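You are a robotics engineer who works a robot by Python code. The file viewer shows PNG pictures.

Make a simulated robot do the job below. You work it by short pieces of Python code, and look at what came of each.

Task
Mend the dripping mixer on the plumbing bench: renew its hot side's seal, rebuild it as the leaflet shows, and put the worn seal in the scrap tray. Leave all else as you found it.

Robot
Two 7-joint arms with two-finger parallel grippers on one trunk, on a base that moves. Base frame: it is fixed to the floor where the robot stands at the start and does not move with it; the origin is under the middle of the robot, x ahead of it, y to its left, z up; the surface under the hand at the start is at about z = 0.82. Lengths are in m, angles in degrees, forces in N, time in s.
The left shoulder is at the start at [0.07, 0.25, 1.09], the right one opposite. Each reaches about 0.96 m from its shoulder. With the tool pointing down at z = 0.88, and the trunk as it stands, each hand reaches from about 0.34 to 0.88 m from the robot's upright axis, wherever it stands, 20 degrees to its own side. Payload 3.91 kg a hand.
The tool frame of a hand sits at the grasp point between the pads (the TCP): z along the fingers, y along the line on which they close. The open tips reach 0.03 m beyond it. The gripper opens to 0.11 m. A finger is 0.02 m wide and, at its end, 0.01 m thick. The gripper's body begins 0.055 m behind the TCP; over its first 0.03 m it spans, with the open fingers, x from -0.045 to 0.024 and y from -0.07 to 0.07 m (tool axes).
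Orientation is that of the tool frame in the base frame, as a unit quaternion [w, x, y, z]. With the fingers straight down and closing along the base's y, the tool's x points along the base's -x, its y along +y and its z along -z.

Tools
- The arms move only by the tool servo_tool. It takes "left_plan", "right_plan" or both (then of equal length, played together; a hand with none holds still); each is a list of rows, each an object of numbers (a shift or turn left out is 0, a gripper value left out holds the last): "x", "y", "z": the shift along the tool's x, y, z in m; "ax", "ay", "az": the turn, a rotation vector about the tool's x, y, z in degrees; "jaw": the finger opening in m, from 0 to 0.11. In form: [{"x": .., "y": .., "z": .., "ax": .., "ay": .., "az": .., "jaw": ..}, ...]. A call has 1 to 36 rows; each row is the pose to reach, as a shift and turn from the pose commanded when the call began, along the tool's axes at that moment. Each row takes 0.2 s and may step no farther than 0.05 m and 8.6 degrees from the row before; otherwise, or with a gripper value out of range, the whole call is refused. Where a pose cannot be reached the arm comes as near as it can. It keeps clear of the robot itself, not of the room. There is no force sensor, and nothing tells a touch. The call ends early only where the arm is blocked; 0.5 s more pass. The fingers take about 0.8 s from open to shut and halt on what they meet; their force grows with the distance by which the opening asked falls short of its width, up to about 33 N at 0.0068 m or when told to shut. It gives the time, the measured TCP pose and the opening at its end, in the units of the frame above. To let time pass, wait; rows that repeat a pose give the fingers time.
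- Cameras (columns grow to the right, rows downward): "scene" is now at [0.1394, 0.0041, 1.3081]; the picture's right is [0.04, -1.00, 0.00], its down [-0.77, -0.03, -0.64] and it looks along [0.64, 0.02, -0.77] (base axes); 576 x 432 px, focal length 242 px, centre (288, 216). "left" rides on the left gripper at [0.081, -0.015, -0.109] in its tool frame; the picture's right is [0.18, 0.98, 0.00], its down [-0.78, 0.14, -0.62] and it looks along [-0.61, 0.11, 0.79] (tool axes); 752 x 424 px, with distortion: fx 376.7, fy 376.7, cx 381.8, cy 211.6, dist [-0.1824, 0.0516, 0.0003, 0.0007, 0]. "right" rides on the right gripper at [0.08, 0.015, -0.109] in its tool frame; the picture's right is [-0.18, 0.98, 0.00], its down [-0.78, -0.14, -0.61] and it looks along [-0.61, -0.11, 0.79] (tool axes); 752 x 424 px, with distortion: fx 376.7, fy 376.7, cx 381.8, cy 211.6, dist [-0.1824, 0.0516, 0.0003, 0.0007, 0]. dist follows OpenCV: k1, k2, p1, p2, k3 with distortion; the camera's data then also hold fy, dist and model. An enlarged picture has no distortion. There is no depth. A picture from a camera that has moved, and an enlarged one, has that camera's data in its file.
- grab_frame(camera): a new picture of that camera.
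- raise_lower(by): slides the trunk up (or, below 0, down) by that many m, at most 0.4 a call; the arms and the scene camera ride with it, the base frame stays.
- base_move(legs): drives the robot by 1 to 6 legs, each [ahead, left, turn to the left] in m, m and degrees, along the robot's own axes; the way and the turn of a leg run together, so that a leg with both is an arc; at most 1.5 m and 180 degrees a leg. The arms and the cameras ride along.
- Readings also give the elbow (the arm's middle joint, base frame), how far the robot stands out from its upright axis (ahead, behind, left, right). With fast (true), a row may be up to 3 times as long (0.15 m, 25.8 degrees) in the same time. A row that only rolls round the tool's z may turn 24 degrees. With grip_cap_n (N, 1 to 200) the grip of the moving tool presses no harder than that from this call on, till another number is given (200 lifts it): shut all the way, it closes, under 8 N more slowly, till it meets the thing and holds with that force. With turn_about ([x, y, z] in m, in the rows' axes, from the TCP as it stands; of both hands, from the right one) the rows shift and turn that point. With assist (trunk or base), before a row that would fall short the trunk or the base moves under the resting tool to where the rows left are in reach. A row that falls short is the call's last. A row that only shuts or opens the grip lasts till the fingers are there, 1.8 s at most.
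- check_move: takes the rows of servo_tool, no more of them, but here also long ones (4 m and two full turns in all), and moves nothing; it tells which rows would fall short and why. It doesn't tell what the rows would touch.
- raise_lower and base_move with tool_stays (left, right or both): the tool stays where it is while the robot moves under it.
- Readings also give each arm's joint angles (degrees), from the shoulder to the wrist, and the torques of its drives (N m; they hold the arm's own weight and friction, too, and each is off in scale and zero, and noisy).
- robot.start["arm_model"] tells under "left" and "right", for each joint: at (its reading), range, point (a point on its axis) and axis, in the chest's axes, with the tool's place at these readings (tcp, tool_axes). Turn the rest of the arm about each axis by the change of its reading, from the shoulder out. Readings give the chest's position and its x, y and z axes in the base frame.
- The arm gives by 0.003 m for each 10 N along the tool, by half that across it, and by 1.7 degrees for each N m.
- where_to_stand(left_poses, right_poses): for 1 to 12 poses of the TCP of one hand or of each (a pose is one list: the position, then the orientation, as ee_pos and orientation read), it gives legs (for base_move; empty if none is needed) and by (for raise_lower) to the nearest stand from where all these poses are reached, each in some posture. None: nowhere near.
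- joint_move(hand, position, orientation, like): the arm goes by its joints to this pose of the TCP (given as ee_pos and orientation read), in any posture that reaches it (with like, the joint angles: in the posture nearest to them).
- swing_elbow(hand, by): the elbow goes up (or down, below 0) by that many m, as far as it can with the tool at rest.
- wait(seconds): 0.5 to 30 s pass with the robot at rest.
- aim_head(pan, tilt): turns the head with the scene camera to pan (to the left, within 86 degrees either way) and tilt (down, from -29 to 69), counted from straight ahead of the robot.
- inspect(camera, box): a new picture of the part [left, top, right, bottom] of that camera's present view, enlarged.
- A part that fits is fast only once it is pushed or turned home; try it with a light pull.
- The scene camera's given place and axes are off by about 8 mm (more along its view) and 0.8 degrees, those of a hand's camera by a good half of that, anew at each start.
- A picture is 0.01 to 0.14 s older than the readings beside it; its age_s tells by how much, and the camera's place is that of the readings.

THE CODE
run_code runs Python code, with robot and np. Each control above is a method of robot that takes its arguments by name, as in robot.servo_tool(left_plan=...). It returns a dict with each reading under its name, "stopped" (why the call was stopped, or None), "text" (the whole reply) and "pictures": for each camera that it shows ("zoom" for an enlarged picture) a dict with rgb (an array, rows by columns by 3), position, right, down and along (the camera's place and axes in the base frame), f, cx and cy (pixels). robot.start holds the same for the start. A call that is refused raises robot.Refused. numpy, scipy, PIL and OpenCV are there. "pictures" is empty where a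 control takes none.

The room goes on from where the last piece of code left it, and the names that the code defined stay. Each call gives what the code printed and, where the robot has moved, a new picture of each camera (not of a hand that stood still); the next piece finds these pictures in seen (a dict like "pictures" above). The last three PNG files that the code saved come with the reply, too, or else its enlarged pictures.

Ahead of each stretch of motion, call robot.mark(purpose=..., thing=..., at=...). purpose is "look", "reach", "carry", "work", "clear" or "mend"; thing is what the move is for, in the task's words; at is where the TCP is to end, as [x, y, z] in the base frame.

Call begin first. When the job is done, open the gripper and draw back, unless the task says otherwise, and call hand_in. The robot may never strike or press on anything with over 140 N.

Request:
begin()

```text
The code runs in /workdir/runs/start0.
clock: 0.0
left_ee_pos: [0.6032, 0.3368, 1.1166]
left_orientation: [-0.001, 0.0, 1.0, 0.0]
left_grip_width: 0.1099
left_joint angles: [101.4, 49.8, -73.3, 88.8, 97.4, -115.3, 41.7]
left_joint torques: [22.62, -4.15, 9.4, -0.88, -0.1, -0.29, 0.26]
left_elbow: [0.3364, 0.5454, 1.1493]
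right_ee_pos: [0.6686, -0.1793, 1.0452]
right_orientation: [-0.001, 0.001, 1.0, 0.0]
right_grip_width: 0.1103
right_joint angles: [87.4, 28.0, -62.4, 79.9, 82.3, -115.4, 49.5]
right_joint torques: [30.28, -0.03, 11.98, 2.84, 0.01, -0.32, 0.43]
right_elbow: [0.4305, -0.4195, 1.0815]
trunk travel left (down, up): [-0.525, 0.415]
robot x, y, heading: [-0.0029, -0.0017, -0.1]
stands out: [0.727, 0.29, 0.624, 0.508]
chest position: [0.0058, 0.0005, 1.089]
chest axes: [[1.0, 0.0, -0.0044], [0.0, 1.0, -0.0006], [0.0044, 0.0006, 1.0]]
head pan, tilt: [2.2, 50.0]
at 0 s; pictures: scene, right, left
```

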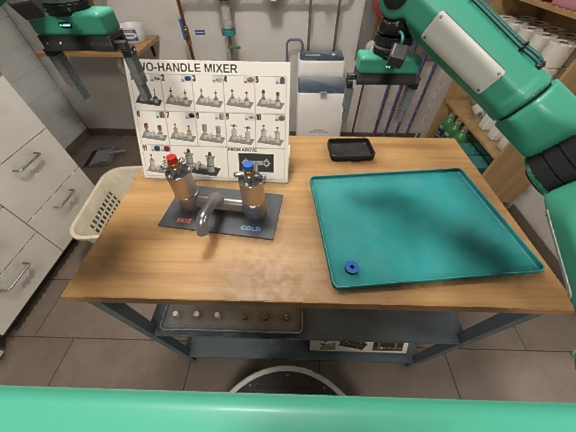

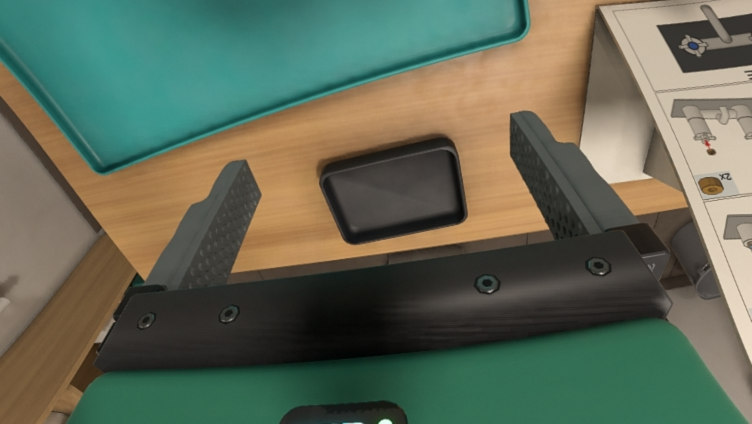

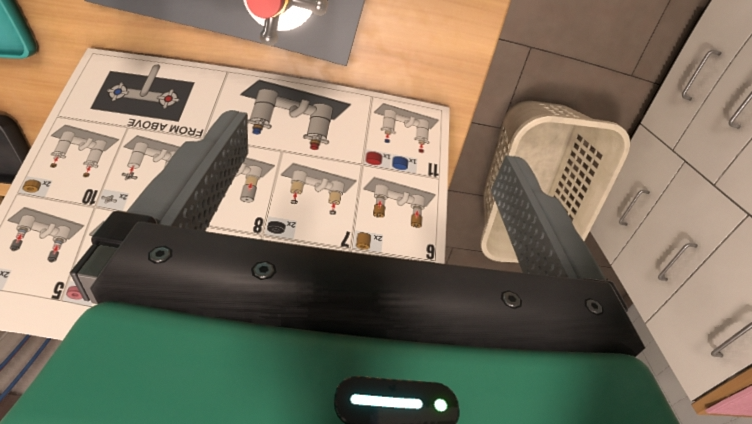

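```python
from PIL import Image
import json
print(robot.start.keys())
print(robot.start['arm_model'])
def save(p,name):
    Image.fromarray(np.asarray(p['rgb']).astype(np.uint8)).save(name)
r=robot.inspect(camera='scene',box=[125,55,295,185]); save(r['pictures']['zoom'],'a.png')
print(r['text'])
r=robot.inspect(camera='scene',box=[150,140,290,245]); save(r['pictures']['zoom'],'b.png')
r=robot.inspect(camera='scene',box=[300,130,560,310]); save(r['pictures']['zoom'],'c.png')
```

```text
dict_keys(['stopped', 'text', 'clock', 'left_ee_pos', 'left_orientation', 'left_grip_width', 'left_joint angles', 'left_joint torques', 'left_elbow', 'right_ee_pos', 'right_orientation', 'right_grip_width', 'right_joint angles', 'right_joint torques', 'right_elbow', 'trunk travel left (down, up)', 'robot x, y, heading', 'stands out', 'chest position', 'chest axes', 'head pan, tilt', 'pictures', 'arm_model'])
{'left': {'at': [101.42, 49.82, -73.29, 88.79, 97.4, -115.28, 41.72], 'range': [[-66.0, 170.0], [-23.0, 147.0], [-147.0, 147.0], [2.0, 144.0], [-164.0, 164.0], [-115.0, 115.0], [-172.0, 172.0]], 'point': [[0.0652, 0.1737, 0.0007], [0.0652, 0.2493, 0.0008], [0.141, 0.341, 0.0165], [0.3311, 0.5426, 0.0617], [0.423, 0.4868, 0.1153], [0.5919, 0.3354, 0.224], [0.5924, 0.3354, 0.169]], 'axis': [[0.0, -1.0, -0.0006], [-0.2023, -0.0006, 0.9793], [-0.6318, -0.7639, -0.131], [0.4088, -0.1849, -0.8937], [-0.6717, 0.602, -0.4318], [-0.6653, -0.7465, -0.0058], [-0.0078, -0.0008, 1.0]], 'slides': [False, False, False, False, False, False, False], 'tcp': [0.5934, 0.3355, 0.034], 'tool_axes': [[-1.0, -0.0002, -0.0078], [-0.0002, 1.0, 0.0008], [0.0078, 0.0008, -1.0]]}, 'right': {'at': [87.38, 27.99, -62.39, 79.89, 82.28, -115.36, 49.53], 'range': [[-66.0, 170.0], [-23.0, 147.0], [-147.0, 147.0], [2.0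, 144.0], [-164.0, 164.0], [-115.0, 115.0], [-172.0, 172.0]], 'point': [[0.0652, -0.1751, 0.0005], [0.0652, -0.2507, 0.0005], [0.171, -0.307, -0.0039], [0.4268, -0.4228, -0.0053], [0.5116, -0.3533, 0.0437], [0.6582, -0.1803, 0.1526], [0.6587, -0.1804, 0.0976]], 'axis': [[0.0, -1.0, -0.0006], [-0.0413, 0.0006, -0.9991], [0.8822, -0.4694, -0.0368], [-0.1807, -0.4098, 0.8941], [0.5828, 0.6876, 0.433], [0.7608, -0.649, 0.0065], [0.0083, -0.0002, -1.0]], 'slides': [False, False, False, False, False, False, False], 'tcp': [0.6598, -0.1804, -0.0374], 'tool_axes': [[-1.0, -0.0001, -0.0083], [-0.0001, 1.0, -0.0002], [0.0083, -0.0002, -1.0]]}}
3.32 times; it has an f, cx and cy of its own
at 0 s; pictures: a.png, b.png, c.png
```

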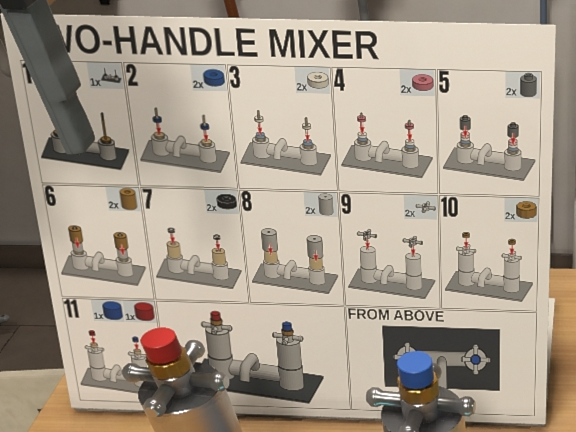

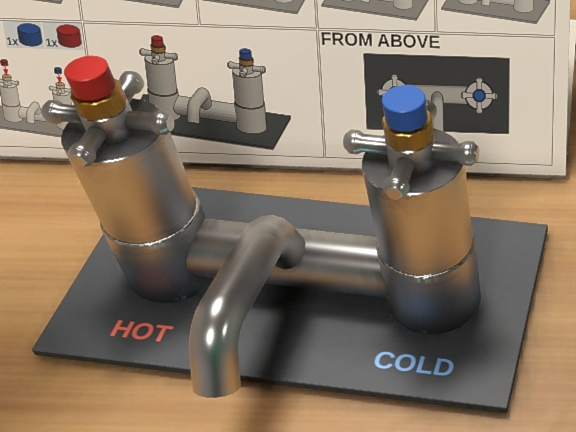

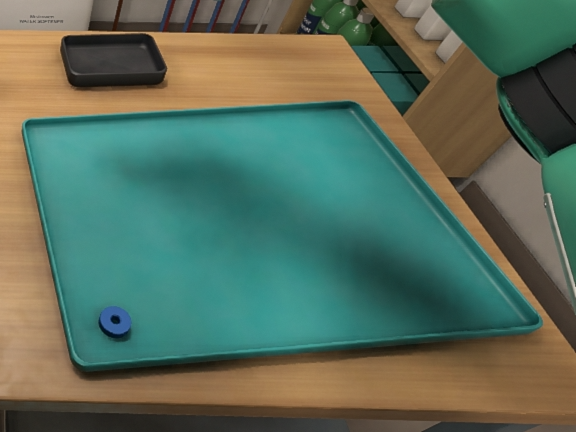

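```python
r=robot.inspect(camera='scene',box=[130,68,226,140]); save(r['pictures']['zoom'],'a.png')
r=robot.inspect(camera='scene',box=[195,68,291,140]); save(r['pictures']['zoom'],'b.png')
r=robot.inspect(camera='scene',box=[135,108,231,180]); save(r['pictures']['zoom'],'c.png')
```

```text
at 0 s; pictures: a.png, b.png, c.png
```

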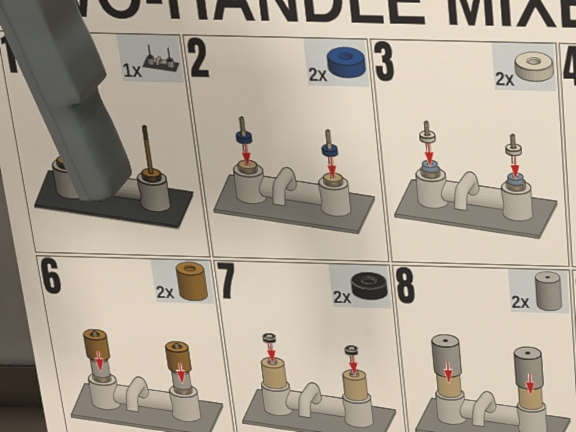

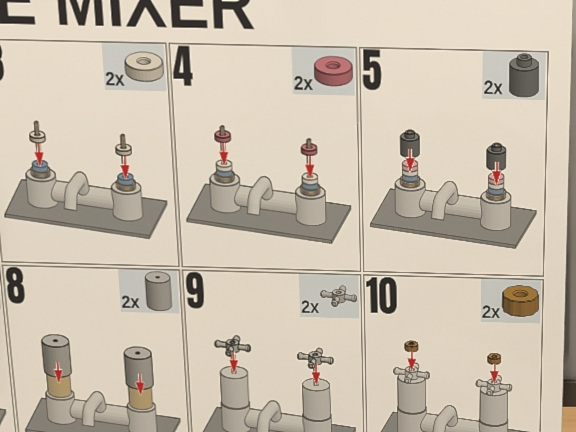

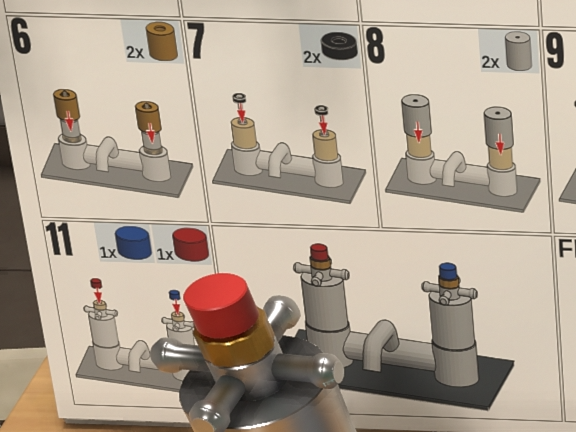

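```python
def rot(p,name):
    Image.fromarray(np.asarray(p['rgb']).astype(np.uint8)[::-1,::-1]).save(name)
r=robot.inspect(camera='left',box=[230,60,460,270]); rot(r['pictures']['zoom'],'a.png')
r=robot.inspect(camera='left',box=[0,40,260,310]); rot(r['pictures']['zoom'],'b.png')
r=robot.inspect(camera='scene',box=[195,108,291,180]); save(r['pictures']['zoom'],'c.png')
```

```text
at 0 s; pictures: a.png, b.png, c.png
```

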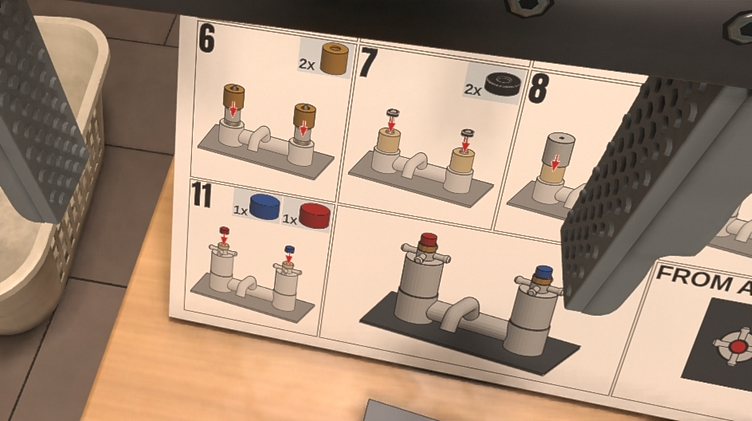

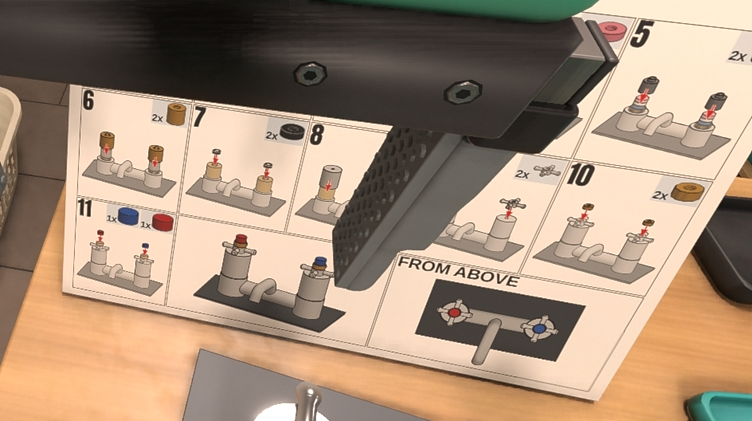

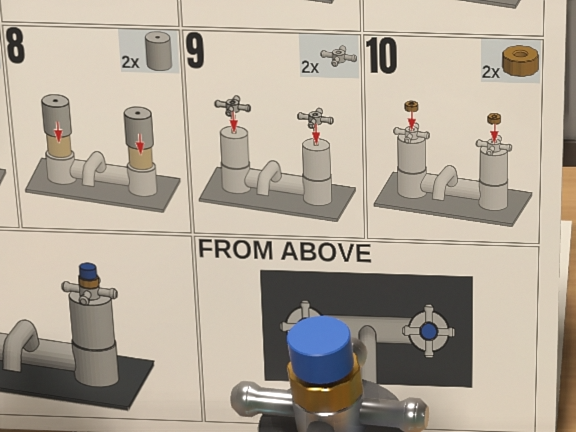

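```python
import cv2
from scipy.spatial.transform import Rotation as Rot
def ray(p,u,v):
    f=p['f']; fy=p.get('fy',f)
    if 'dist' in p and p['dist'] is not None:
        K=np.array([[f,0,p['cx']],[0,fy,p['cy']],[0,0,1.]])
        x,y=cv2.undistortPointsIter(np.array([[[u,v]]],float),K,np.array(p['dist'],float),None,None,(3,100,1e-10))[0,0]
    else:
        x=(u-p['cx'])/f; y=(v-p['cy'])/fy
    d=np.array(p['along'])+x*np.array(p['right'])+y*np.array(p['down'])
    return np.array(p['position'],float),d/np.linalg.norm(d)
def onz(p,u,v,z):
    o,d=ray(p,u,v); return o+d*(z-o[2])/d[2]
def proj(p,P):
    q=np.array(P,float)-np.array(p['position'])
    x=q@np.array(p['right']);y=q@np.array(p['down']);z=q@np.array(p['along'])
    x/=z;y/=z
    if 'dist' in p and p['dist'] is not None:
        k1,k2,p1,p2,k3=p['dist']; r2=x*x+y*y; s=1+k1*r2+k2*r2*r2+k3*r2**3
        x,y=x*s+2*p1*x*y+p2*(r2+2*x*x), y*s+p1*(r2+2*y*y)+2*p2*x*y
    return np.array([p['cx']+p['f']*x,p['cy']+p.get('fy',p['f'])*y])
def tri(rays):
    A=np.zeros((3,3));b=np.zeros(3)
    for o,d in rays:
        M=np.eye(3)-np.outer(d,d);A+=M;b+=M@o
    P=np.linalg.solve(A,b)
    return P,[np.linalg.norm(np.cross(P-o,d)) for o,d in rays]
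S0=robot.start['pictures']['scene'];L0=robot.start['pictures']['left'];R0=robot.start['pictures']['right']
for p in (S0,L0,R0): print({k:v for k,v in p.items() if k!='rgb'})
r=robot.inspect(camera='scene',box=[140,145,236,217]); ZS=r['pictures']['zoom']; save(ZS,'a.png')
r=robot.inspect(camera='left',box=[200,0,380,100]); ZL=r['pictures']['zoom']; save(ZL,'b.png')
r=robot.inspect(camera='scene',box=[200,150,296,222]); ZC=r['pictures']['zoom']; save(ZC,'c.png')
for p in (ZS,ZL): print({k:v for k,v in p.items() if k!='rgb'})
for n,(u,v) in dict(seal=(352,268),t1=(311,178),t2=(462,170),t3=(543,268),t4=(335,289),b1=(329,141),b2=(370,140),b3=(375,157),b4=(331,159),pl1=(160,226),pl2=(273,239),pl3=(283,194),lf1=(145,180),lf2=(288,183),e1=(62,297),e2=(576,310)).items():
    print(n,onz(S0,u,v,0.82).round(3))
```

```text
{'position': array([0.1394, 0.0041, 1.3081]), 'right': array([ 3.890e-02, -9.992e-01,  4.000e-04]), 'down': array([-0.7686, -0.0302, -0.639 ]), 'along': array([ 0.6386,  0.0246, -0.7692]), 'f': 241.8, 'cx': 288.0, 'cy': 216.0, 'age_s': 0.043}
{'position': array([0.5239, 0.3216, 1.2269]), 'right': array([-1.780e-01,  9.841e-01,  7.000e-04]), 'down': array([0.7757, 0.1399, 0.6154]), 'along': array([ 0.6055,  0.1101, -0.7882]), 'f': 376.7, 'cx': 381.8, 'cy': 211.6, 'fy': 376.7, 'dist': array([-0.1824,  0.0516,  0.0003,  0.0007,  0.    ]), 'model': 'radial', 'age_s': 0.038}
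{'position': array([ 0.5895, -0.1646,  1.1563]), 'right': array([ 0.178 ,  0.984 , -0.0022]), 'down': array([ 0.7757, -0.139 ,  0.6156]), 'along': array([ 0.6054, -0.1113, -0.7881]), 'f': 376.7, 'cx': 381.8, 'cy': 211.6, 'fy': 376.7, 'dist': array([-0.1824,  0.0516,  0.0003,  0.0007,  0.    ]), 'model': 'radial', 'age_s': 0.039}
{'position': array([0.1394, 0.0041, 1.3081]), 'right': array([ 3.890e-02, -9.992e-01,  4.000e-04]), 'down': array([-0.7686, -0.0302, -0.639 ]), 'along': array([ 0.6386,  0.0246, -0.7692]), 'f': 1451.1, 'cx': 888.0, 'cy': 426.0, 'age_s': 0.043}
{'position': array([0.5239, 0.3216, 1.2269]), 'right': array([-1.780e-01,  9.841e-01,  7.000e-04]), 'down': array([0.7757, 0.1399, 0.6154]), 'along': array([ 0.6055,  0.1101, -0.7882]), 'f': 1297.9, 'cx': 727.9, 'cy': 811.2, 'age_s': 0.038}
seal [ 0.4   -0.129  0.82 ]
t1 [ 0.696 -0.044  0.82 ]
t2 [ 0.752 -0.515  0.82 ]
t3 [ 0.416 -0.554  0.82 ]
t4 [ 0.35  -0.087  0.82 ]
b1 [ 0.895 -0.112  0.82 ]
b2 [ 0.907 -0.258  0.82 ]
b3 [ 0.808 -0.257  0.82 ]
b4 [ 0.792 -0.111  0.82 ]
pl1 [0.499 0.343 0.82 ]
pl2 [0.471 0.053 0.82 ]
pl3 [0.625 0.037 0.82 ]
lf1 [0.668 0.453 0.82 ]
lf2 [0.672 0.025 0.82 ]
e1 [0.31  0.475 0.82 ]
e2 [ 0.325 -0.561  0.82 ]
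at 0 s; pictures: a.png, b.png, c.png
```

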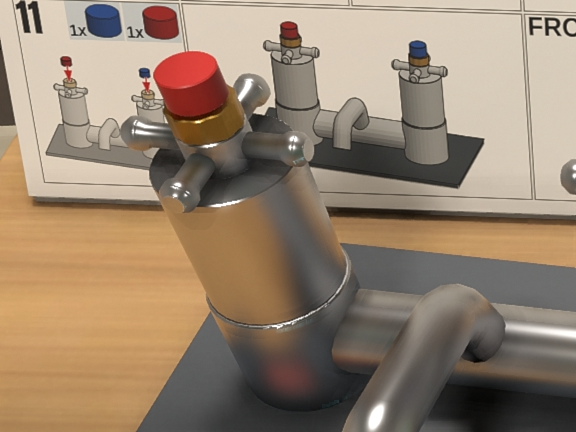

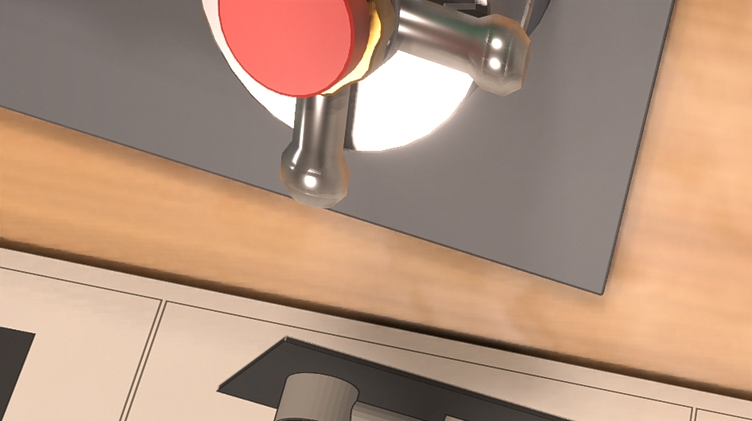

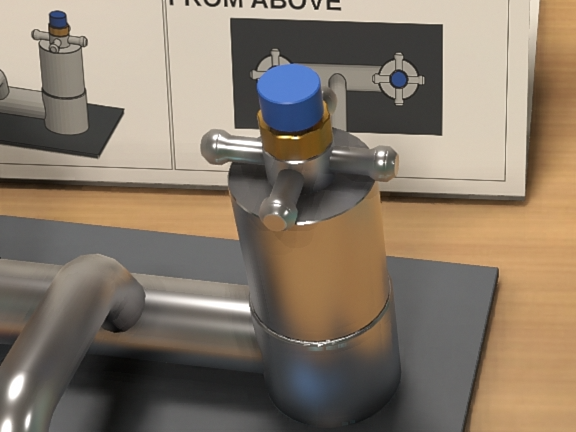

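```python
print('cap',tri([ray(ZS,186,72),ray(ZL,284,31)]))
print('knob far',tri([ray(ZS,251,92),ray(ZL,314,174)]))
print('knob left',tri([ray(ZS,137,133),ray(ZL,497,56)]))
r=robot.inspect(camera='scene',box=[140,160,236,232]); Z2=r['pictures']['zoom']; save(Z2,'a.png')
r=robot.inspect(camera='scene',box=[304,232,400,304]); Z3=r['pictures']['zoom']; save(Z3,'b.png')
r=robot.inspect(camera='scene',box=[304,120,400,192]); Z4=r['pictures']['zoom']; save(Z4,'c.png')
print(onz(ZL,603,294,0.823))
for z in (0.82,0.86,0.93,0.95,0.97): print(z,onz(ZS,186,72,z),onz(ZC,290,85,z))
```

```text
cap (array([0.55916003, 0.26451585, 0.99456358]), [np.float64(0.006805140968953051), np.float64(0.00680514096895298)])
knob far (array([0.58684086, 0.26089199, 0.96474394]), [np.float64(0.006315886783054294), np.float64(0.006315886783054384)])
knob left (array([0.56107867, 0.29371146, 0.96476495]), [np.float64(0.007548155559522963), np.float64(0.007548155559522817)])
[0.64642664 0.30583047 0.823     ]
0.82 [0.78166596 0.41410789 0.82      ] [0.75458311 0.15459053 0.82      ]
0.86 [0.729032   0.38050757 0.86      ] [0.70416859 0.14225777 0.86      ]
0.93 [0.63692256 0.32170701 0.93      ] [0.61594319 0.12067543 0.93      ]
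0.95 [0.61060557 0.30490685 0.95      ] [0.59073594 0.11450905 0.95      ]
0.97 [0.58428859 0.28810669 0.97      ] [0.56552868 0.10834267 0.97      ]
at 0 s; pictures: a.png, b.png, c.png
```

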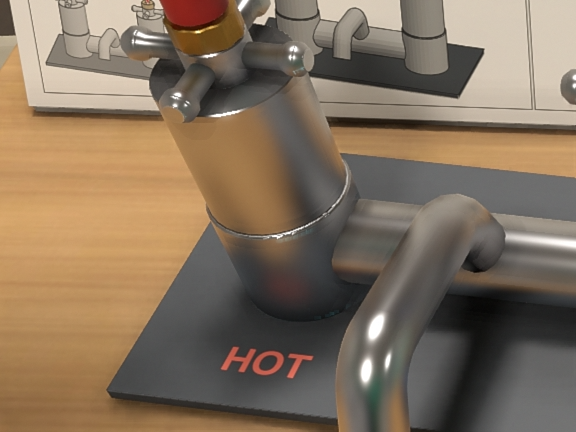

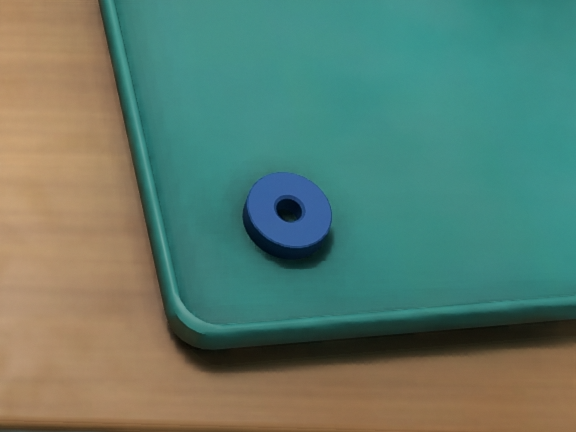

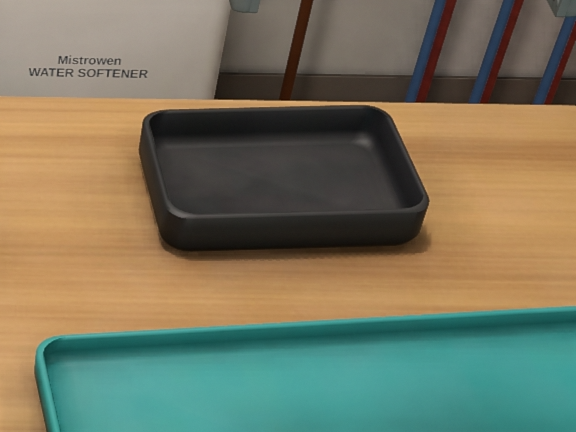

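```python
def q2R(q): return Rot.from_quat([q[1],q[2],q[3],q[0]]).as_matrix()
def R2q(R):
    x,y,z,w=Rot.from_matrix(R).as_quat(); return [float(w),float(x),float(y),float(z)]
def RB(yaw,tilt):
    # camera on the far side, fingers leaning forward by tilt
    t=np.radians(tilt)
    z=np.array([np.sin(t),0,-np.cos(t)]); y=np.array([0,-1.,0]); x=np.cross(y,z)
    return Rot.from_euler('z',yaw,degrees=True).as_matrix()@np.column_stack([x,y,z])
AM=robot.start['arm_model']
def fk(hand,q,st=None):
    st=st or robot.start
    m=AM[hand]; T=np.eye(4); pts=[]
    for i in range(7):
        a=np.array(m['axis'][i]);a/=np.linalg.norm(a);p=np.array(m['point'][i])
        pts.append((T@np.r_[p,1])[:3])
        R=Rot.from_rotvec(a*np.radians(q[i]-m['at'][i])).as_matrix()
        Ti=np.eye(4);Ti[:3,:3]=R;Ti[:3,3]=p-R@p;T=T@Ti
    C=np.array(st['chest axes']).T;c=np.array(st['chest position'])
    P=c+C@(T@np.r_[m['tcp'],1])[:3]; R=C@T[:3,:3]@np.array(m['tool_axes']).T
    return P,R,[c+C@p for p in pts]
from scipy.optimize import least_squares
def ik(hand,P,R,q0,st=None):
    rg=np.array(AM[hand]['range'])
    def f(q):
        p,r,_=fk(hand,q,st)
        return np.r_[(p-P)*1000,Rot.from_matrix(r.T@R).as_rotvec()*300,(q-q0)*0.01]
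    s=least_squares(f,np.clip(q0,rg[:,0]+1,rg[:,1]-1),bounds=(rg[:,0],rg[:,1]))
    return s.x,np.linalg.norm(s.fun[:6])
np.set_printoptions(suppress=True,precision=4,linewidth=150)
q0=np.array(robot.start['left_joint angles']);q0[6]-=180
for P,yaw in [((0.545,0.265,1.08),-6),((0.545,0.265,1.01),-6),((0.545,0.265,0.90),-6),((0.45,-0.12,0.85),-30),((0.65,-0.12,0.85),-30),((0.65,-0.22,0.85),-30),((0.5,-0.25,0.85),-30),((0.39,-0.12,0.85),-30),((0.82,-0.16,0.86),-30),((0.45,-0.12,0.85),-6),((0.65,-0.22,0.85),-6)]:
    q,e=ik('left',np.array(P),RB(yaw,30),q0); print(P,yaw,q.round(0),round(e,1),fk('left',q)[2][3].round(2))
r=robot.inspect(camera='right',box=[180,140,300,230]); save(r['pictures']['zoom'],'a.png')
r=robot.inspect(camera='left',box=[170,95,295,175]); FL1=r['pictures']['zoom'];save(FL1,'b.png')
r=robot.inspect(camera='scene',box=[30,0,190,120]); save(r['pictures']['zoom'],'c.png')
```

```text
(0.545, 0.265, 1.08) -6 [  95.   59.  -69.  122.   80.  -93. -125.] 0.0 [0.29 0.58 1.12]
(0.545, 0.265, 1.01) -6 [  88.   61.  -73.  125.   73.  -87. -123.] 0.0 [0.28 0.59 1.09]
(0.545, 0.265, 0.9) -6 [  77.   63.  -80.  127.   59.  -77. -120.] 0.0 [0.27 0.6  1.05]
(0.45, -0.12, 0.85) -30 [  74.    8.  -88.  116.   46.  -89. -105.] 0.0 [0.45 0.29 0.98]
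(0.65, -0.12, 0.85) -30 [  79.    8.  -86.   85.   56.  -71. -130.] 0.0 [0.46 0.28 1.01]
(0.65, -0.22, 0.85) -30 [  81.   -7.  -89.   69.   58.  -68. -129.] 0.0 [0.46 0.18 1.03]
(0.5, -0.25, 0.85) -30 [  78.   -9.  -91.   90.   50.  -81. -109.] 0.0 [0.45 0.17 1.01]
(0.39, -0.12, 0.85) -30 [ 73.   5. -90. 122.  44. -95. -97.] 0.0 [0.45 0.27 0.97]
(0.82, -0.16, 0.86) -30 [  84.  -17.  -87.   24.   77.  -57. -167.] 0.0 [0.45 0.11 1.05]
(0.45, -0.12, 0.85) -6 [  75.    2.  -90.  112.   46. -101.  -81.] 0.0 [0.46 0.24 0.99]
(0.65, -0.22, 0.85) -6 [  82.  -12.  -92.   65.   54.  -78. -105.] 0.0 [0.45 0.15 1.04]
at 0 s; pictures: a.png, b.png, c.png
```

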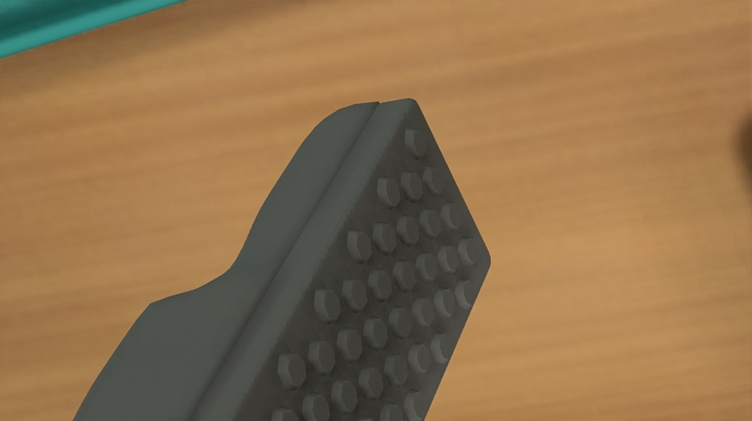

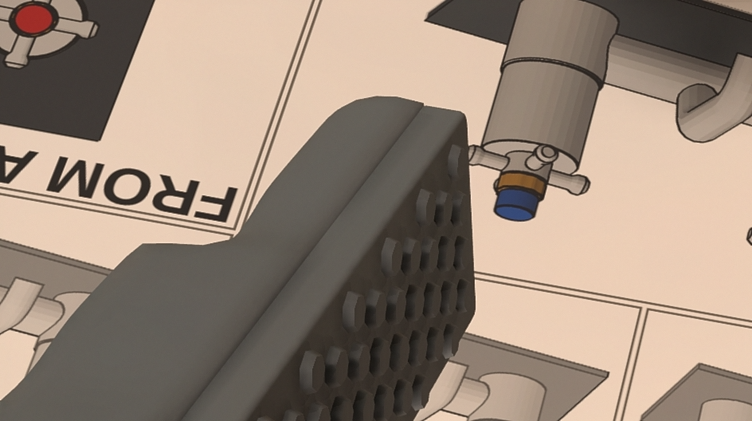

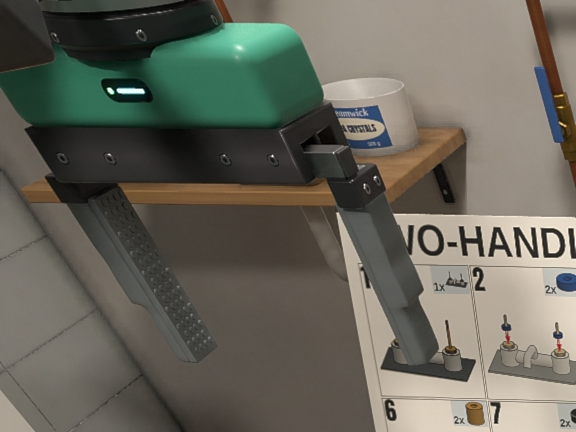

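```python
import copy
def segd(a,b,p):
    t=np.clip((p-a)@(b-a)/((b-a)@(b-a)),0,1); return np.linalg.norm(a+t*(b-a)-p)
st=dict(robot.start); st['chest position']=np.array(st['chest position'])+[0,-0.22,0.17]
q0=np.array([85,50,-70,90,75,-90,-30.])
for P,yaw in [((0.555,0.277,1.09),-96),((0.555,0.277,1.01),-96),((0.555,0.277,0.90),-96),((0.52,0.1,1.07),-75),((0.45,-0.11,0.85),-50),((0.6,-0.11,0.85),-50),((0.65,-0.28,0.89),-50),((0.45,-0.29,0.85),-50),((0.39,-0.12,0.85),-50),((0.82,-0.16,0.86),-25),((0.6,-0.11,0.85),-96),((0.65,-0.28,0.85),-96)]:
    q,e=ik('left',np.array(P),RB(yaw,30),q0,st); pts=fk('left',q,st)[2]
    print(P,yaw,q.round(0),round(e,1),pts[3].round(2),[round(segd(pts[3],pts[5],np.array(c)),3) for c in ((0.54,0.11,0.995),(0.555,0.265,0.995))])
```

```text
(0.555, 0.277, 1.09) -96 [ 79.  74. -76.  84. 117. -91.  94.] 0.0 [0.2  0.41 1.24] [np.float64(0.369), np.float64(0.281)]
(0.555, 0.277, 1.01) -96 [ 72.  73. -79.  82. 116. -83.  89.] 0.0 [0.2  0.41 1.22] [np.float64(0.318), np.float64(0.209)]
(0.555, 0.277, 0.9) -96 [ 62.  69. -80.  76. 116. -73.  81.] 0.0 [0.22 0.4  1.19] [np.float64(0.272), np.float64(0.128)]
(0.52, 0.1, 1.07) -75 [ 76.  74. -78. 114. 105. -67. 140.] 0.0 [0.2  0.41 1.23] [np.float64(0.257), np.float64(0.257)]
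(0.45, -0.11, 0.85) -50 [  81.   41. -125.  122.   30.  -41. -120.] 0.0 [0.38 0.28 1.2 ] [np.float64(0.18), np.float64(0.243)]
(0.6, -0.11, 0.85) -50 [  78.   37. -111.   99.   60.  -36. -154.] 0.0 [0.39 0.26 1.18] [np.float64(0.102), np.float64(0.203)]
(0.65, -0.28, 0.89) -50 [  76.   16. -101.   83.   64.  -46. -153.] 0.0 [0.45 0.12 1.16] [np.float64(0.167), np.float64(0.246)]
(0.45, -0.29, 0.85) -50 [  80.   14. -119.  111.   36.  -51. -108.] 0.0 [0.46 0.11 1.18] [np.float64(0.191), np.float64(0.261)]
(0.39, -0.12, 0.85) -50 [  78.   41. -126.  130.   21.  -49. -112.] 0.0 [0.37 0.28 1.18] [np.float64(0.213), np.float64(0.25)]
(0.82, -0.16, 0.86) -25 [  71.   11.  -91.   48.   69.  -45. -161.] 0.0 [0.45 0.09 1.13] [np.float64(0.132), np.float64(0.246)]
(0.6, -0.11, 0.85) -96 [ 49.  33. -65.  85.  82. -69. 124.] 0.0 [0.34 0.23 1.04] [np.float64(0.054), np.float64(0.173)]
(0.65, -0.28, 0.85) -96 [ 51.   8. -59.  64.  69. -73. 126.] 0.0 [0.39 0.07 1.02] [np.float64(0.137), np.float64(0.26)]
at 0 s; pictures: none, as the robot has not moved
```

```python
def RA(yaw,tilt):
    t=np.radians(tilt)
    z=np.array([np.sin(t),0,-np.cos(t)]); y=np.array([0,1.,0]); x=np.cross(y,z)
    return Rot.from_euler('z',yaw,degrees=True).as_matrix()@np.column_stack([x,y,z])
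for h in (0.0,0.13):
    st=dict(robot.start); st['chest position']=np.array(st['chest position'])+[0,0,h]
    q0=np.array([85,20,-70,90,75,-90,-110.])
    for P,yaw in [((0.545,0.265,1.09),-6),((0.545,0.265,1.01),-6),((0.545,0.265,0.90),-6),((0.52,0.1,1.07),-6),((0.45,-0.11,0.85),-6),((0.6,-0.11,0.85),-6),((0.65,-0.28,0.89),-6),((0.45,-0.29,0.85),-6),((0.39,-0.12,0.85),-6),((0.84,-0.18,0.86),-6)]:
        q,e=ik('right',np.array(P),RB(yaw,30),q0,st); pts=fk('right',q,st)[2]
        print(P,yaw,q.round(0),round(e,1),pts[3].round(2),[float(round(segd(pts[3],pts[5],np.array(c)),3)) for c in ((0.54,0.11,0.995),(0.555,0.265,0.995))])
    Rv=RA(-69,65); Pv=np.array([0.425,0.60,0.95])-Rv@np.array([0.081,-0.015,-0.109])
    q,e=ik('left',Pv,Rv,np.array(robot.start['left_joint angles']),st); print('view',Pv,q.round(0),e,fk('left',q,st)[2][3])
```

```text
(0.545, 0.265, 1.09) -6 [ 103.  -21.  -77.   66.   67. -103.  -92.] 0.0 [ 0.43 -0.09  1.17] [0.241, 0.274]
(0.545, 0.265, 1.01) -6 [  95.  -20.  -82.   70.   62. -100.  -88.] 0.0 [ 0.44 -0.09  1.12] [0.183, 0.206]
(0.545, 0.265, 0.9) -6 [ 85. -20. -88.  72.  54. -95. -85.] 0.0 [ 0.44 -0.1   1.06] [0.115, 0.126]
(0.52, 0.1, 1.07) -6 [  98.    2.  -76.  100.   70. -109.  -83.] 0.0 [ 0.47 -0.25  1.15] [0.256, 0.313]
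(0.45, -0.11, 0.85) -6 [  70.   36.  -85.  135.   44. -103.  -81.] 0.0 [ 0.39 -0.47  0.98] [0.28, 0.416]
(0.6, -0.11, 0.85) -6 [ 74.  34. -83. 112.  48. -89. -98.] 0.0 [ 0.4  -0.46  1.  ] [0.214, 0.369]
(0.65, -0.28, 0.89) -6 [  76.   53.  -77.  108.   56.  -79. -119.] 0.0 [ 0.32 -0.56  1.03] [0.385, 0.538]
(0.45, -0.29, 0.85) -6 [  67.   71.  -81.  141.   46.  -81. -101.] 0.0 [ 0.21 -0.62  1.03] [0.432, 0.581]
(0.39, -0.12, 0.85) -6 [  71.   35.  -90.  144.   44. -107.  -72.] 2.1 [ 0.39 -0.47  0.98] [0.327, 0.454]
(0.84, -0.18, 0.86) -6 [  80.   22.  -81.   62.   58.  -69. -131.] 0.0 [ 0.44 -0.38  1.03] [0.348, 0.476]
view [0.4867 0.4812 0.9773] [  96.   95. -100.   99.  153.  -65.  -83.] 0.0054472300319798215 [0.0554 0.65   1.0839]
(0.545, 0.265, 1.09) -6 [ 90. -20. -85.  71.  59. -98. -86.] 0.0 [ 0.44 -0.09  1.22] [0.262, 0.278]
(0.545, 0.265, 1.01) -6 [ 83. -20. -90.  71.  53. -94. -84.] 0.0 [ 0.44 -0.1   1.17] [0.203, 0.208]
(0.545, 0.265, 0.9) -6 [ 73. -20. -96.  66.  45. -87. -83.] 0.0 [ 0.42 -0.09  1.11] [0.135, 0.126]
(0.52, 0.1, 1.07) -6 [  85.    4.  -83.  104.   57. -104.  -80.] 0.0 [ 0.47 -0.25  1.19] [0.262, 0.313]
(0.45, -0.11, 0.85) -6 [ 58.  36. -94. 127.  26. -92. -82.] 0.0 [ 0.35 -0.47  1.04] [0.28, 0.416]
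(0.6, -0.11, 0.85) -6 [ 64.  32. -89. 105.  35. -79. -96.] 0.0 [ 0.38 -0.45  1.07] [0.214, 0.369]
(0.65, -0.28, 0.89) -6 [  66.   51.  -83.  103.   45.  -68. -114.] 0.0 [ 0.32 -0.55  1.11] [0.385, 0.538]
(0.45, -0.29, 0.85) -6 [ 54.  66. -90. 132.  26. -71. -95.] 0.0 [ 0.22 -0.61  1.11] [0.432, 0.581]
(0.39, -0.12, 0.85) -6 [ 55.  37. -97. 135.  21. -97. -77.] 0.0 [ 0.34 -0.48  1.03] [0.33, 0.457]
(0.84, -0.18, 0.86) -6 [  72.   19.  -85.   53.   54.  -57. -130.] 0.0 [ 0.44 -0.36  1.1 ] [0.348, 0.476]
view [0.4867 0.4812 0.9773] [  76.   90. -100.   95.  163.  -58. -104.] 0.00716397165362323 [0.0878 0.6499 1.2114]
at 0 s; pictures: none, as the robot has not moved
```

```python
robot.mark(purpose='reach',thing='red cap of the hot side',at=[0.545,0.265,1.01])
r=robot.base_move(legs=[[-0.02,0.11,0]]); print(r['text'])
r=robot.raise_lower(by=0.13,tool_stays='left'); print(r['text'])
ST=r
```

```text
clock: 1.8
left_ee_pos: [0.5844, 0.4472, 1.1177]
left_orientation: [-0.001, 0.0, 1.0, 0.0]
left_grip_width: 0.1099
left_joint angles: [101.4, 49.8, -73.3, 88.7, 97.4, -115.3, 41.7]
left_joint torques: [23.19, -4.31, 9.08, -0.98, -0.18, -0.4, 0.39]
left_elbow: [0.3143, 0.6522, 1.152]
right_ee_pos: [0.6495, -0.0692, 1.0461]
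right_orientation: [-0.002, 0.001, 1.0, 0.0]
right_grip_width: 0.1103
right_joint angles: [87.4, 28.0, -62.4, 79.9, 82.3, -115.4, 49.5]
right_joint torques: [30.02, -0.07, 12.34, 3.18, 0.05, -0.27, 0.45]
right_elbow: [0.413, -0.3112, 1.0799]
trunk travel left (down, up): [-0.525, 0.415]
robot x, y, heading: [-0.0167, 0.1097, -0.1]
stands out: [0.727, 0.29, 0.624, 0.508]
chest position: [-0.0155, 0.1109, 1.0894]
chest axes: [[1.0, 0.0002, -0.0046], [-0.0002, 1.0, -0.0003], [0.0046, 0.0003, 1.0]]
head pan, tilt: [2.2, 50.0]
clock: 4.4
left_ee_pos: [0.5848, 0.447, 1.1175]
left_orientation: [-0.001, 0.0, 1.0, -0.001]
left_grip_width: 0.1099
left_joint angles: [90.4, 54.3, -76.9, 96.4, 91.7, -103.2, 42.4]
left_joint torques: [22.66, -2.29, 10.22, -0.17, 0.0, -0.42, 0.27]
left_elbow: [0.3008, 0.6713, 1.2248]
right_ee_pos: [0.6501, -0.0697, 1.1757]
right_orientation: [-0.002, 0.001, 1.0, 0.0]
right_grip_width: 0.1103
right_joint angles: [87.5, 28.0, -62.4, 79.8, 82.4, -115.5, 49.5]
right_joint torques: [30.67, -1.13, 12.55, 2.99, 0.11, -0.4, 0.44]
right_elbow: [0.4112, -0.3099, 1.2113]
trunk travel left (down, up): [-0.655, 0.285]
robot x, y, heading: [-0.0167, 0.1095, -0.1]
stands out: [0.727, 0.29, 0.643, 0.508]
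chest position: [-0.0141, 0.1111, 1.2185]
chest axes: [[1.0, 0.0001, -0.0045], [-0.0001, 1.0, -0.0006], [0.0045, 0.0006, 1.0]]
head pan, tilt: [2.2, 50.0]
at 4 s; pictures: scene, right, left
```

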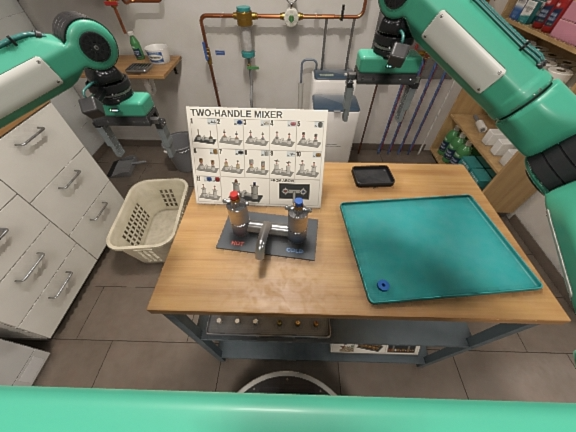

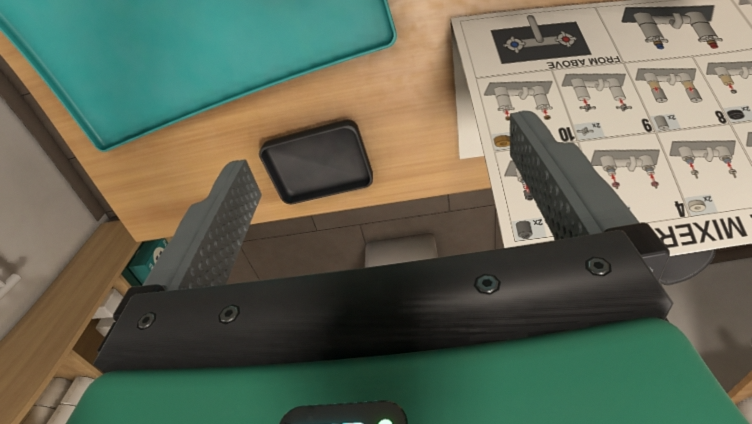

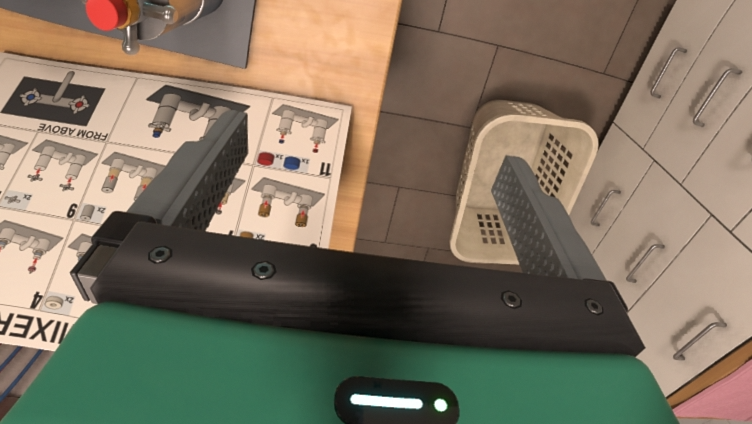

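```python
from scipy.spatial.transform import Slerp
import pickle
CMD={h:[np.array(ST[h+'_ee_pos']),q2R(ST[h+'_orientation']),0.11] for h in ('left','right')}
VIEWS=[]
def keep(tag,cams=('scene','left','right')):
    for c in cams:
        r=robot.grab_frame(camera=c); p=r['pictures'][c]
        VIEWS.append(dict(tag=tag,cam=c,p=p,r={k:v for k,v in r.items() if k not in('pictures','text')}))
    return VIEWS[-1]
def W(P,R=None,jaw=None,v=0.22,r=0.0): return dict(P=np.array(P,float),R=R,jaw=jaw,v=v,r=r)
def plan(hand,wps,acc=0.45,n=None,start=None):
    P0,R0_,j0=start or CMD[hand]
    pts=[dict(P=P0,R=R0_,jaw=j0,v=1,r=0)]
    for w in wps:
        w=dict(w)
        if w['R'] is None: w['R']=pts[-1]['R']
        if w['jaw'] is None: w['jaw']=pts[-1]['jaw']
        pts.append(w)
    K=len(pts)-1; M=400
    u=np.linspace(0,K,K*M+1); Ps=np.array([p['P'] for p in pts])
    X=np.column_stack([np.interp(u,np.arange(K+1),Ps[:,i]) for i in range(3)])
    Ls=np.linalg.norm(np.diff(Ps,axis=0),axis=1)
    for k in range(1,K):
        if pts[k]['r']>0 and min(Ls[k-1],Ls[k])>1e-6:
            a=min(pts[k]['r']/Ls[k-1],0.5 if pts[k-1]['r']>0 else 1); b=min(pts[k]['r']/Ls[k],0.5 if pts[k+1]['r']>0 else 1)
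            A=Ps[k]+a*(Ps[k-1]-Ps[k]);B=Ps[k]+b*(Ps[k+1]-Ps[k])
            m=(u>=k-a)&(u<=k+b); t=np.where(u[m]<k,0.5*(u[m]-k+a)/a,0.5+0.5*(u[m]-k)/b)[:,None]
            X[m]=(1-t)**2*A+2*t*(1-t)*Ps[k]+t*t*B
    sl=Slerp(np.arange(K+1),Rot.from_matrix([p['R'] for p in pts])); Rs=sl(u)
    J=np.interp(u,np.arange(K+1),[p['jaw'] for p in pts])
    ds=np.linalg.norm(np.diff(X,axis=0),axis=1); da=np.degrees((Rs[:-1].inv()*Rs[1:]).magnitude())
    dd=np.maximum(np.maximum(ds,da*0.22/39),1e-9)
    vm=np.array([pts[min(int(x)+1,K)]['v'] for x in u]); vm[0]=vm[-1]=0
    for i in range(1,len(u)): vm[i]=min(vm[i],np.sqrt(vm[i-1]**2+2*acc*dd[i-1]))
    for i in range(len(u)-2,-1,-1): vm[i]=min(vm[i],np.sqrt(vm[i+1]**2+2*acc*dd[i]))
    T=np.r_[0,np.cumsum(2*dd/(vm[:-1]+vm[1:]))]
    N=n or max(1,int(np.ceil(T[-1]/0.2-1e-6)))
    uu=np.interp(np.arange(1,N+1)/N*T[-1],T,u); uu[-1]=K
    return [(np.array([np.interp(x,u,X[:,i]) for i in range(3)]),sl(x).as_matrix(),float(np.interp(x,u,J))) for x in uu]
def rows(hand,poses):
    P0,R0_,j0=CMD[hand]; out=[]; jl=j0
    for P,R,j in poses:
        d=R0_.T@(P-P0); a=np.degrees(Rot.from_matrix(R0_.T@R).as_rotvec())
        o=dict(x=float(d[0]),y=float(d[1]),z=float(d[2]),ax=float(a[0]),ay=float(a[1]),az=float(a[2]))
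        if abs(j-jl)>1e-9: o['jaw']=float(np.clip(j,0,0.11)); jl=j
        out.append(o)
    return out
LOG=[]
def run(right=None,left=None,**kw):
    global ST
    a={}
    if right: a['right_plan']=rows('right',right)
    if left: a['left_plan']=rows('left',left)
    r=robot.servo_tool(**a,**kw); ST=r
    if r['stopped']: print('STOPPED',r['text'])
    for h,ps in (('right',right),('left',left)):
        if ps:
            CMD[h]=list(ps[-1])
            e=np.array(r[h+'_ee_pos'])-CMD[h][0]; ea=np.degrees(Rot.from_matrix(q2R(r[h+'_orientation'])@CMD[h][1].T).as_rotvec())
            print(h,'t',r['clock'],'n',len(ps),'pos',r[h+'_ee_pos'],'err mm',(e*1000).round(1),'deg',ea.round(2),'grip',r[h+'_grip_width'],'\n   q',r[h+'_joint angles'],'elbow',r[h+'_elbow'],'chest z',r['chest position'][2],'\n   tq',r[h+'_joint torques'])
            LOG.append((h,CMD[h],{k:v for k,v in r.items() if k not in('pictures','text')}))
    return r
keep('stand')
print({k:v for k,v in VIEWS[-1]['r'].items()})
Rv=RA(-69,65); Pv=np.array([0.425,0.60,0.95])-Rv@np.array([0.081,-0.015,-0.109]); print(Pv)
pl=plan('left',[W(Pv,Rv)]); print(len(pl)); print(robot.check_move(left_plan=rows('left',pl))['text'])
RW=RB(-6,30)
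Rm=Rot.from_euler('z',88,degrees=True).as_matrix()@RA(0,0); Rm=Slerp([0,1],Rot.from_matrix([CMD['right'][1],RW]))(0.5).as_matrix()
print(Rm, np.degrees(Rot.from_matrix(CMD['right'][1].T@RW).as_rotvec()))
pr=plan('right',[W((0.58,0.08,1.13),Rm),W((0.54,0.265,1.08),RW)]); print(len(pr)); print(robot.check_move(right_plan=rows('right',pr))['text'])
```

```text
{'stopped': None, 'taken': ''}
[0.4867 0.4812 0.9773]
15
every row is in reach
[[-0.1151 -0.9683  0.2217]
 [-0.9606  0.0517 -0.273 ]
 [ 0.2528 -0.2444 -0.9361]] [  45.448     2.3013 -168.2674]
25
every row is in reach
at 4 s; pictures: scene
```

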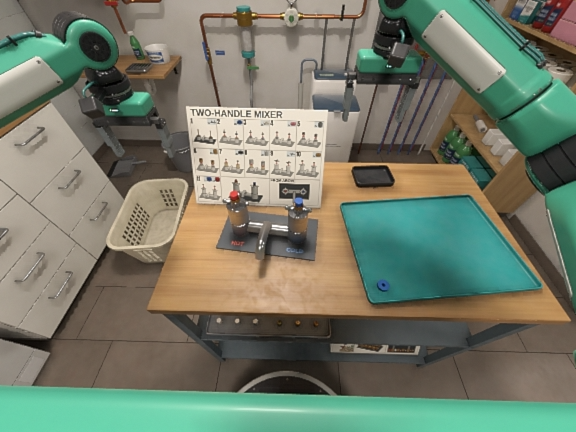

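```python
def keep(tag,cams=('scene','left','right')):
    for c in cams:
        p=robot.grab_frame(camera=c)['pictures'][c]
        VIEWS.append(dict(tag=tag,cam=c,p=p,r={k:v for k,v in ST.items() if k not in('pictures','text')}))
VIEWS=[]; keep('stand')
robot.mark(purpose='reach',thing='red cap of the hot side',at=[0.545,0.265,1.01])
pl=plan('left',[W(Pv,Rv)])
pr=plan('right',[W((0.58,0.08,1.13),Rm,0.08)],n=len(pl))
r=run(right=pr,left=pl); keep('mid')
```

```text
right t 8.6 n 15 pos [0.5768, 0.0791, 1.1314] err mm [-3.2 -0.9  1.4] deg [-0.26 -0.16  0.16] grip 0.0799 
   q [104.2, 15.4, -94.3, 93.3, 86.8, -101.3, -9.5] elbow [0.4295, -0.2263, 1.3151] chest z 1.2181 
   tq [28.52, 0.32, 13.36, 0.53, -0.23, -0.61, 0.47]
left t 8.6 n 15 pos [0.4852, 0.4804, 0.9777] err mm [-1.5 -0.8  0.4] deg [-0.11  0.09 -0.19] grip 0.1099 
   q [49.7, 85.4, -71.9, 107.2, 154.6, -42.5, -93.1] elbow [0.0944, 0.7563, 1.1897] chest z 1.2181 
   tq [11.39, 11.06, 9.04, 1.32, 0.4, -0.29, 0.33]
at 9 s; pictures: scene, right, left
```

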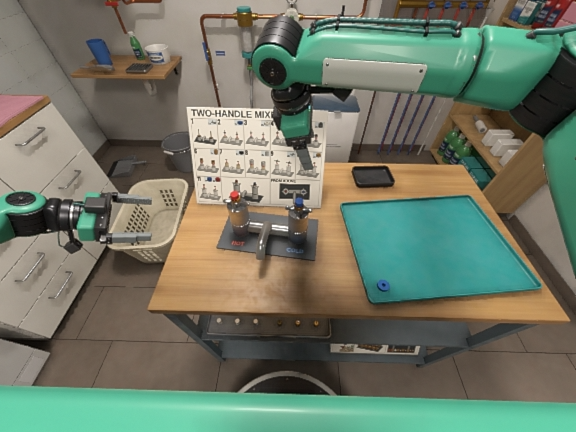

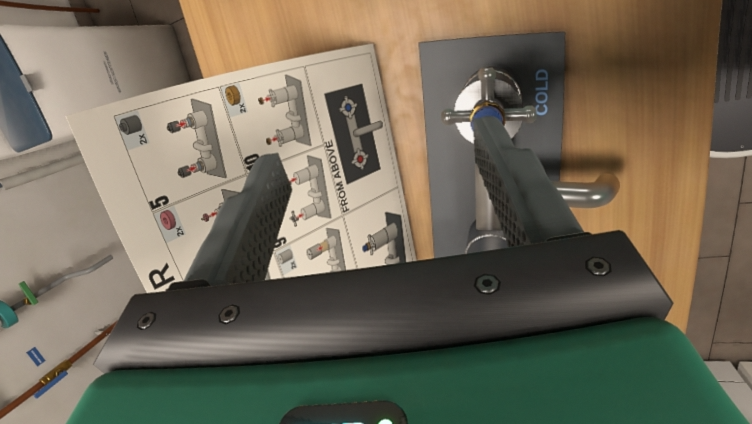

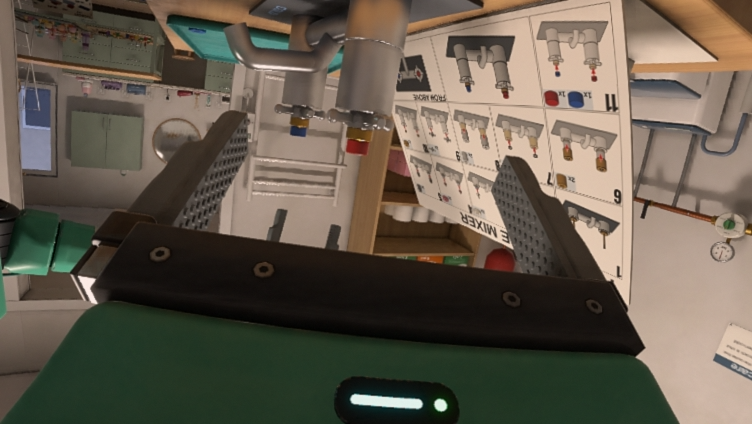

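```python
def zoom(cam,box): return robot.inspect(camera=cam,box=[float(b) for b in box])['pictures']['zoom']
Z=zoom('left',[290,0,450,170]); rot(Z,'a.png'); print({k:v for k,v in Z.items() if k!='rgb'},Z['rgb'].shape)
Z=zoom('left',[300,95,425,165]); rot(Z,'b.png'); print({k:v for k,v in Z.items() if k!='rgb'},Z['rgb'].shape)
Z=zoom('right',[410,20,580,160]); save(Z,'c.png')
```

```text
{'position': array([0.4228, 0.6001, 0.9513]), 'right': array([ 0.8912,  0.4231, -0.1638]), 'down': array([0.0509, 0.2655, 0.9627]), 'along': array([ 0.4508, -0.8663,  0.2151]), 'f': 852.1, 'cx': 405.3, 'cy': 514.7, 'age_s': 0.027} (421, 752, 3)
{'position': array([0.4228, 0.6001, 0.9513]), 'right': array([ 0.8912,  0.4231, -0.1638]), 'down': array([0.0509, 0.2655, 0.9627]), 'along': array([ 0.4508, -0.8663,  0.2151]), 'f': 2167.2, 'cx': 491.2, 'cy': 689.4, 'age_s': 0.027} (421, 752, 3)
at 9 s; pictures: a.png, b.png, c.png
```

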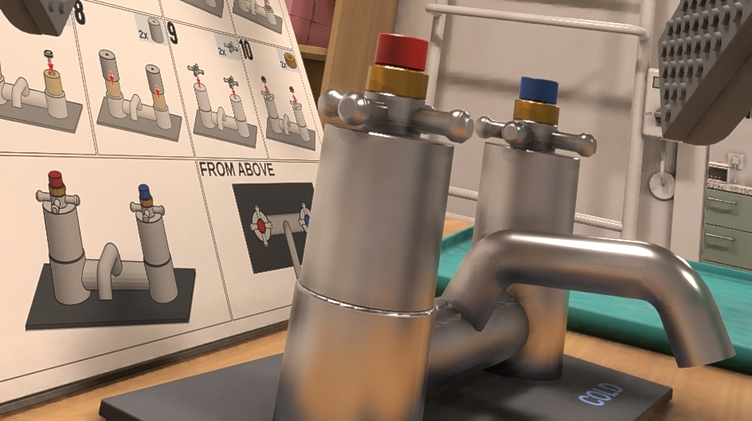

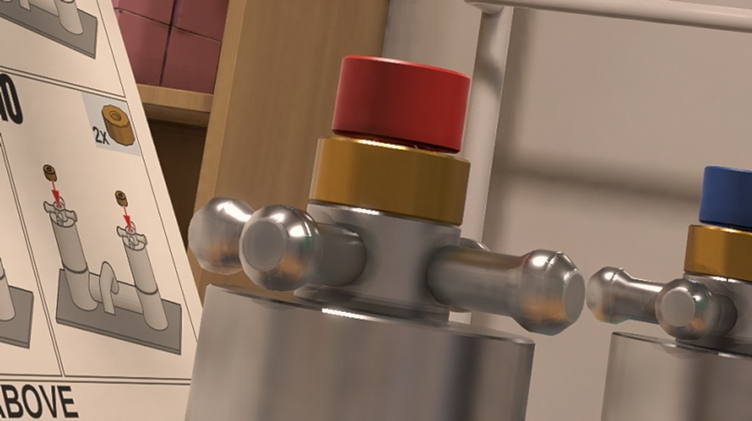

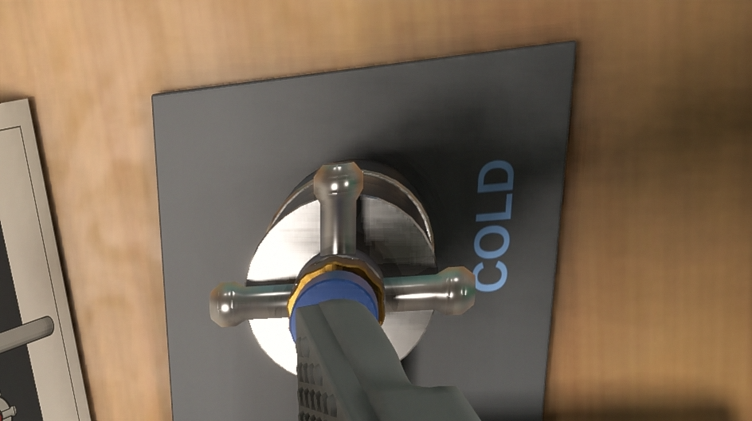

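```python
CT=np.array([-0.01,0,0.03])
def tcp(xy,zc,R,e=0.004):
    f=R[:,2].copy(); f[2]=0; f/=np.linalg.norm(f)
    return np.array([xy[0],xy[1],zc])-e*f-R@CT
AX=np.array([0.558,0.268])
pr=plan('right',[W(tcp(AX,1.05,RW),RW,0.05)])
r=run(right=pr); keep('above')
Z=zoom('right',[270,60,450,200]); save(Z,'a.png')
```

```text
right t 11.9 n 14 pos [0.5448, 0.27, 1.0812] err mm [-2.9  0.9  0.2] deg [-0.25 -0.18  0.24] grip 0.0503 
   q [104.0, -4.6, -100.1, 89.5, 74.0, -84.3, -78.2] elbow [0.4358, -0.0891, 1.3141] chest z 1.2213 
   tq [26.36, 1.68, 13.01, 0.3, -0.53, -0.54, 0.46]
at 12 s; pictures: scene, right, a.png
```

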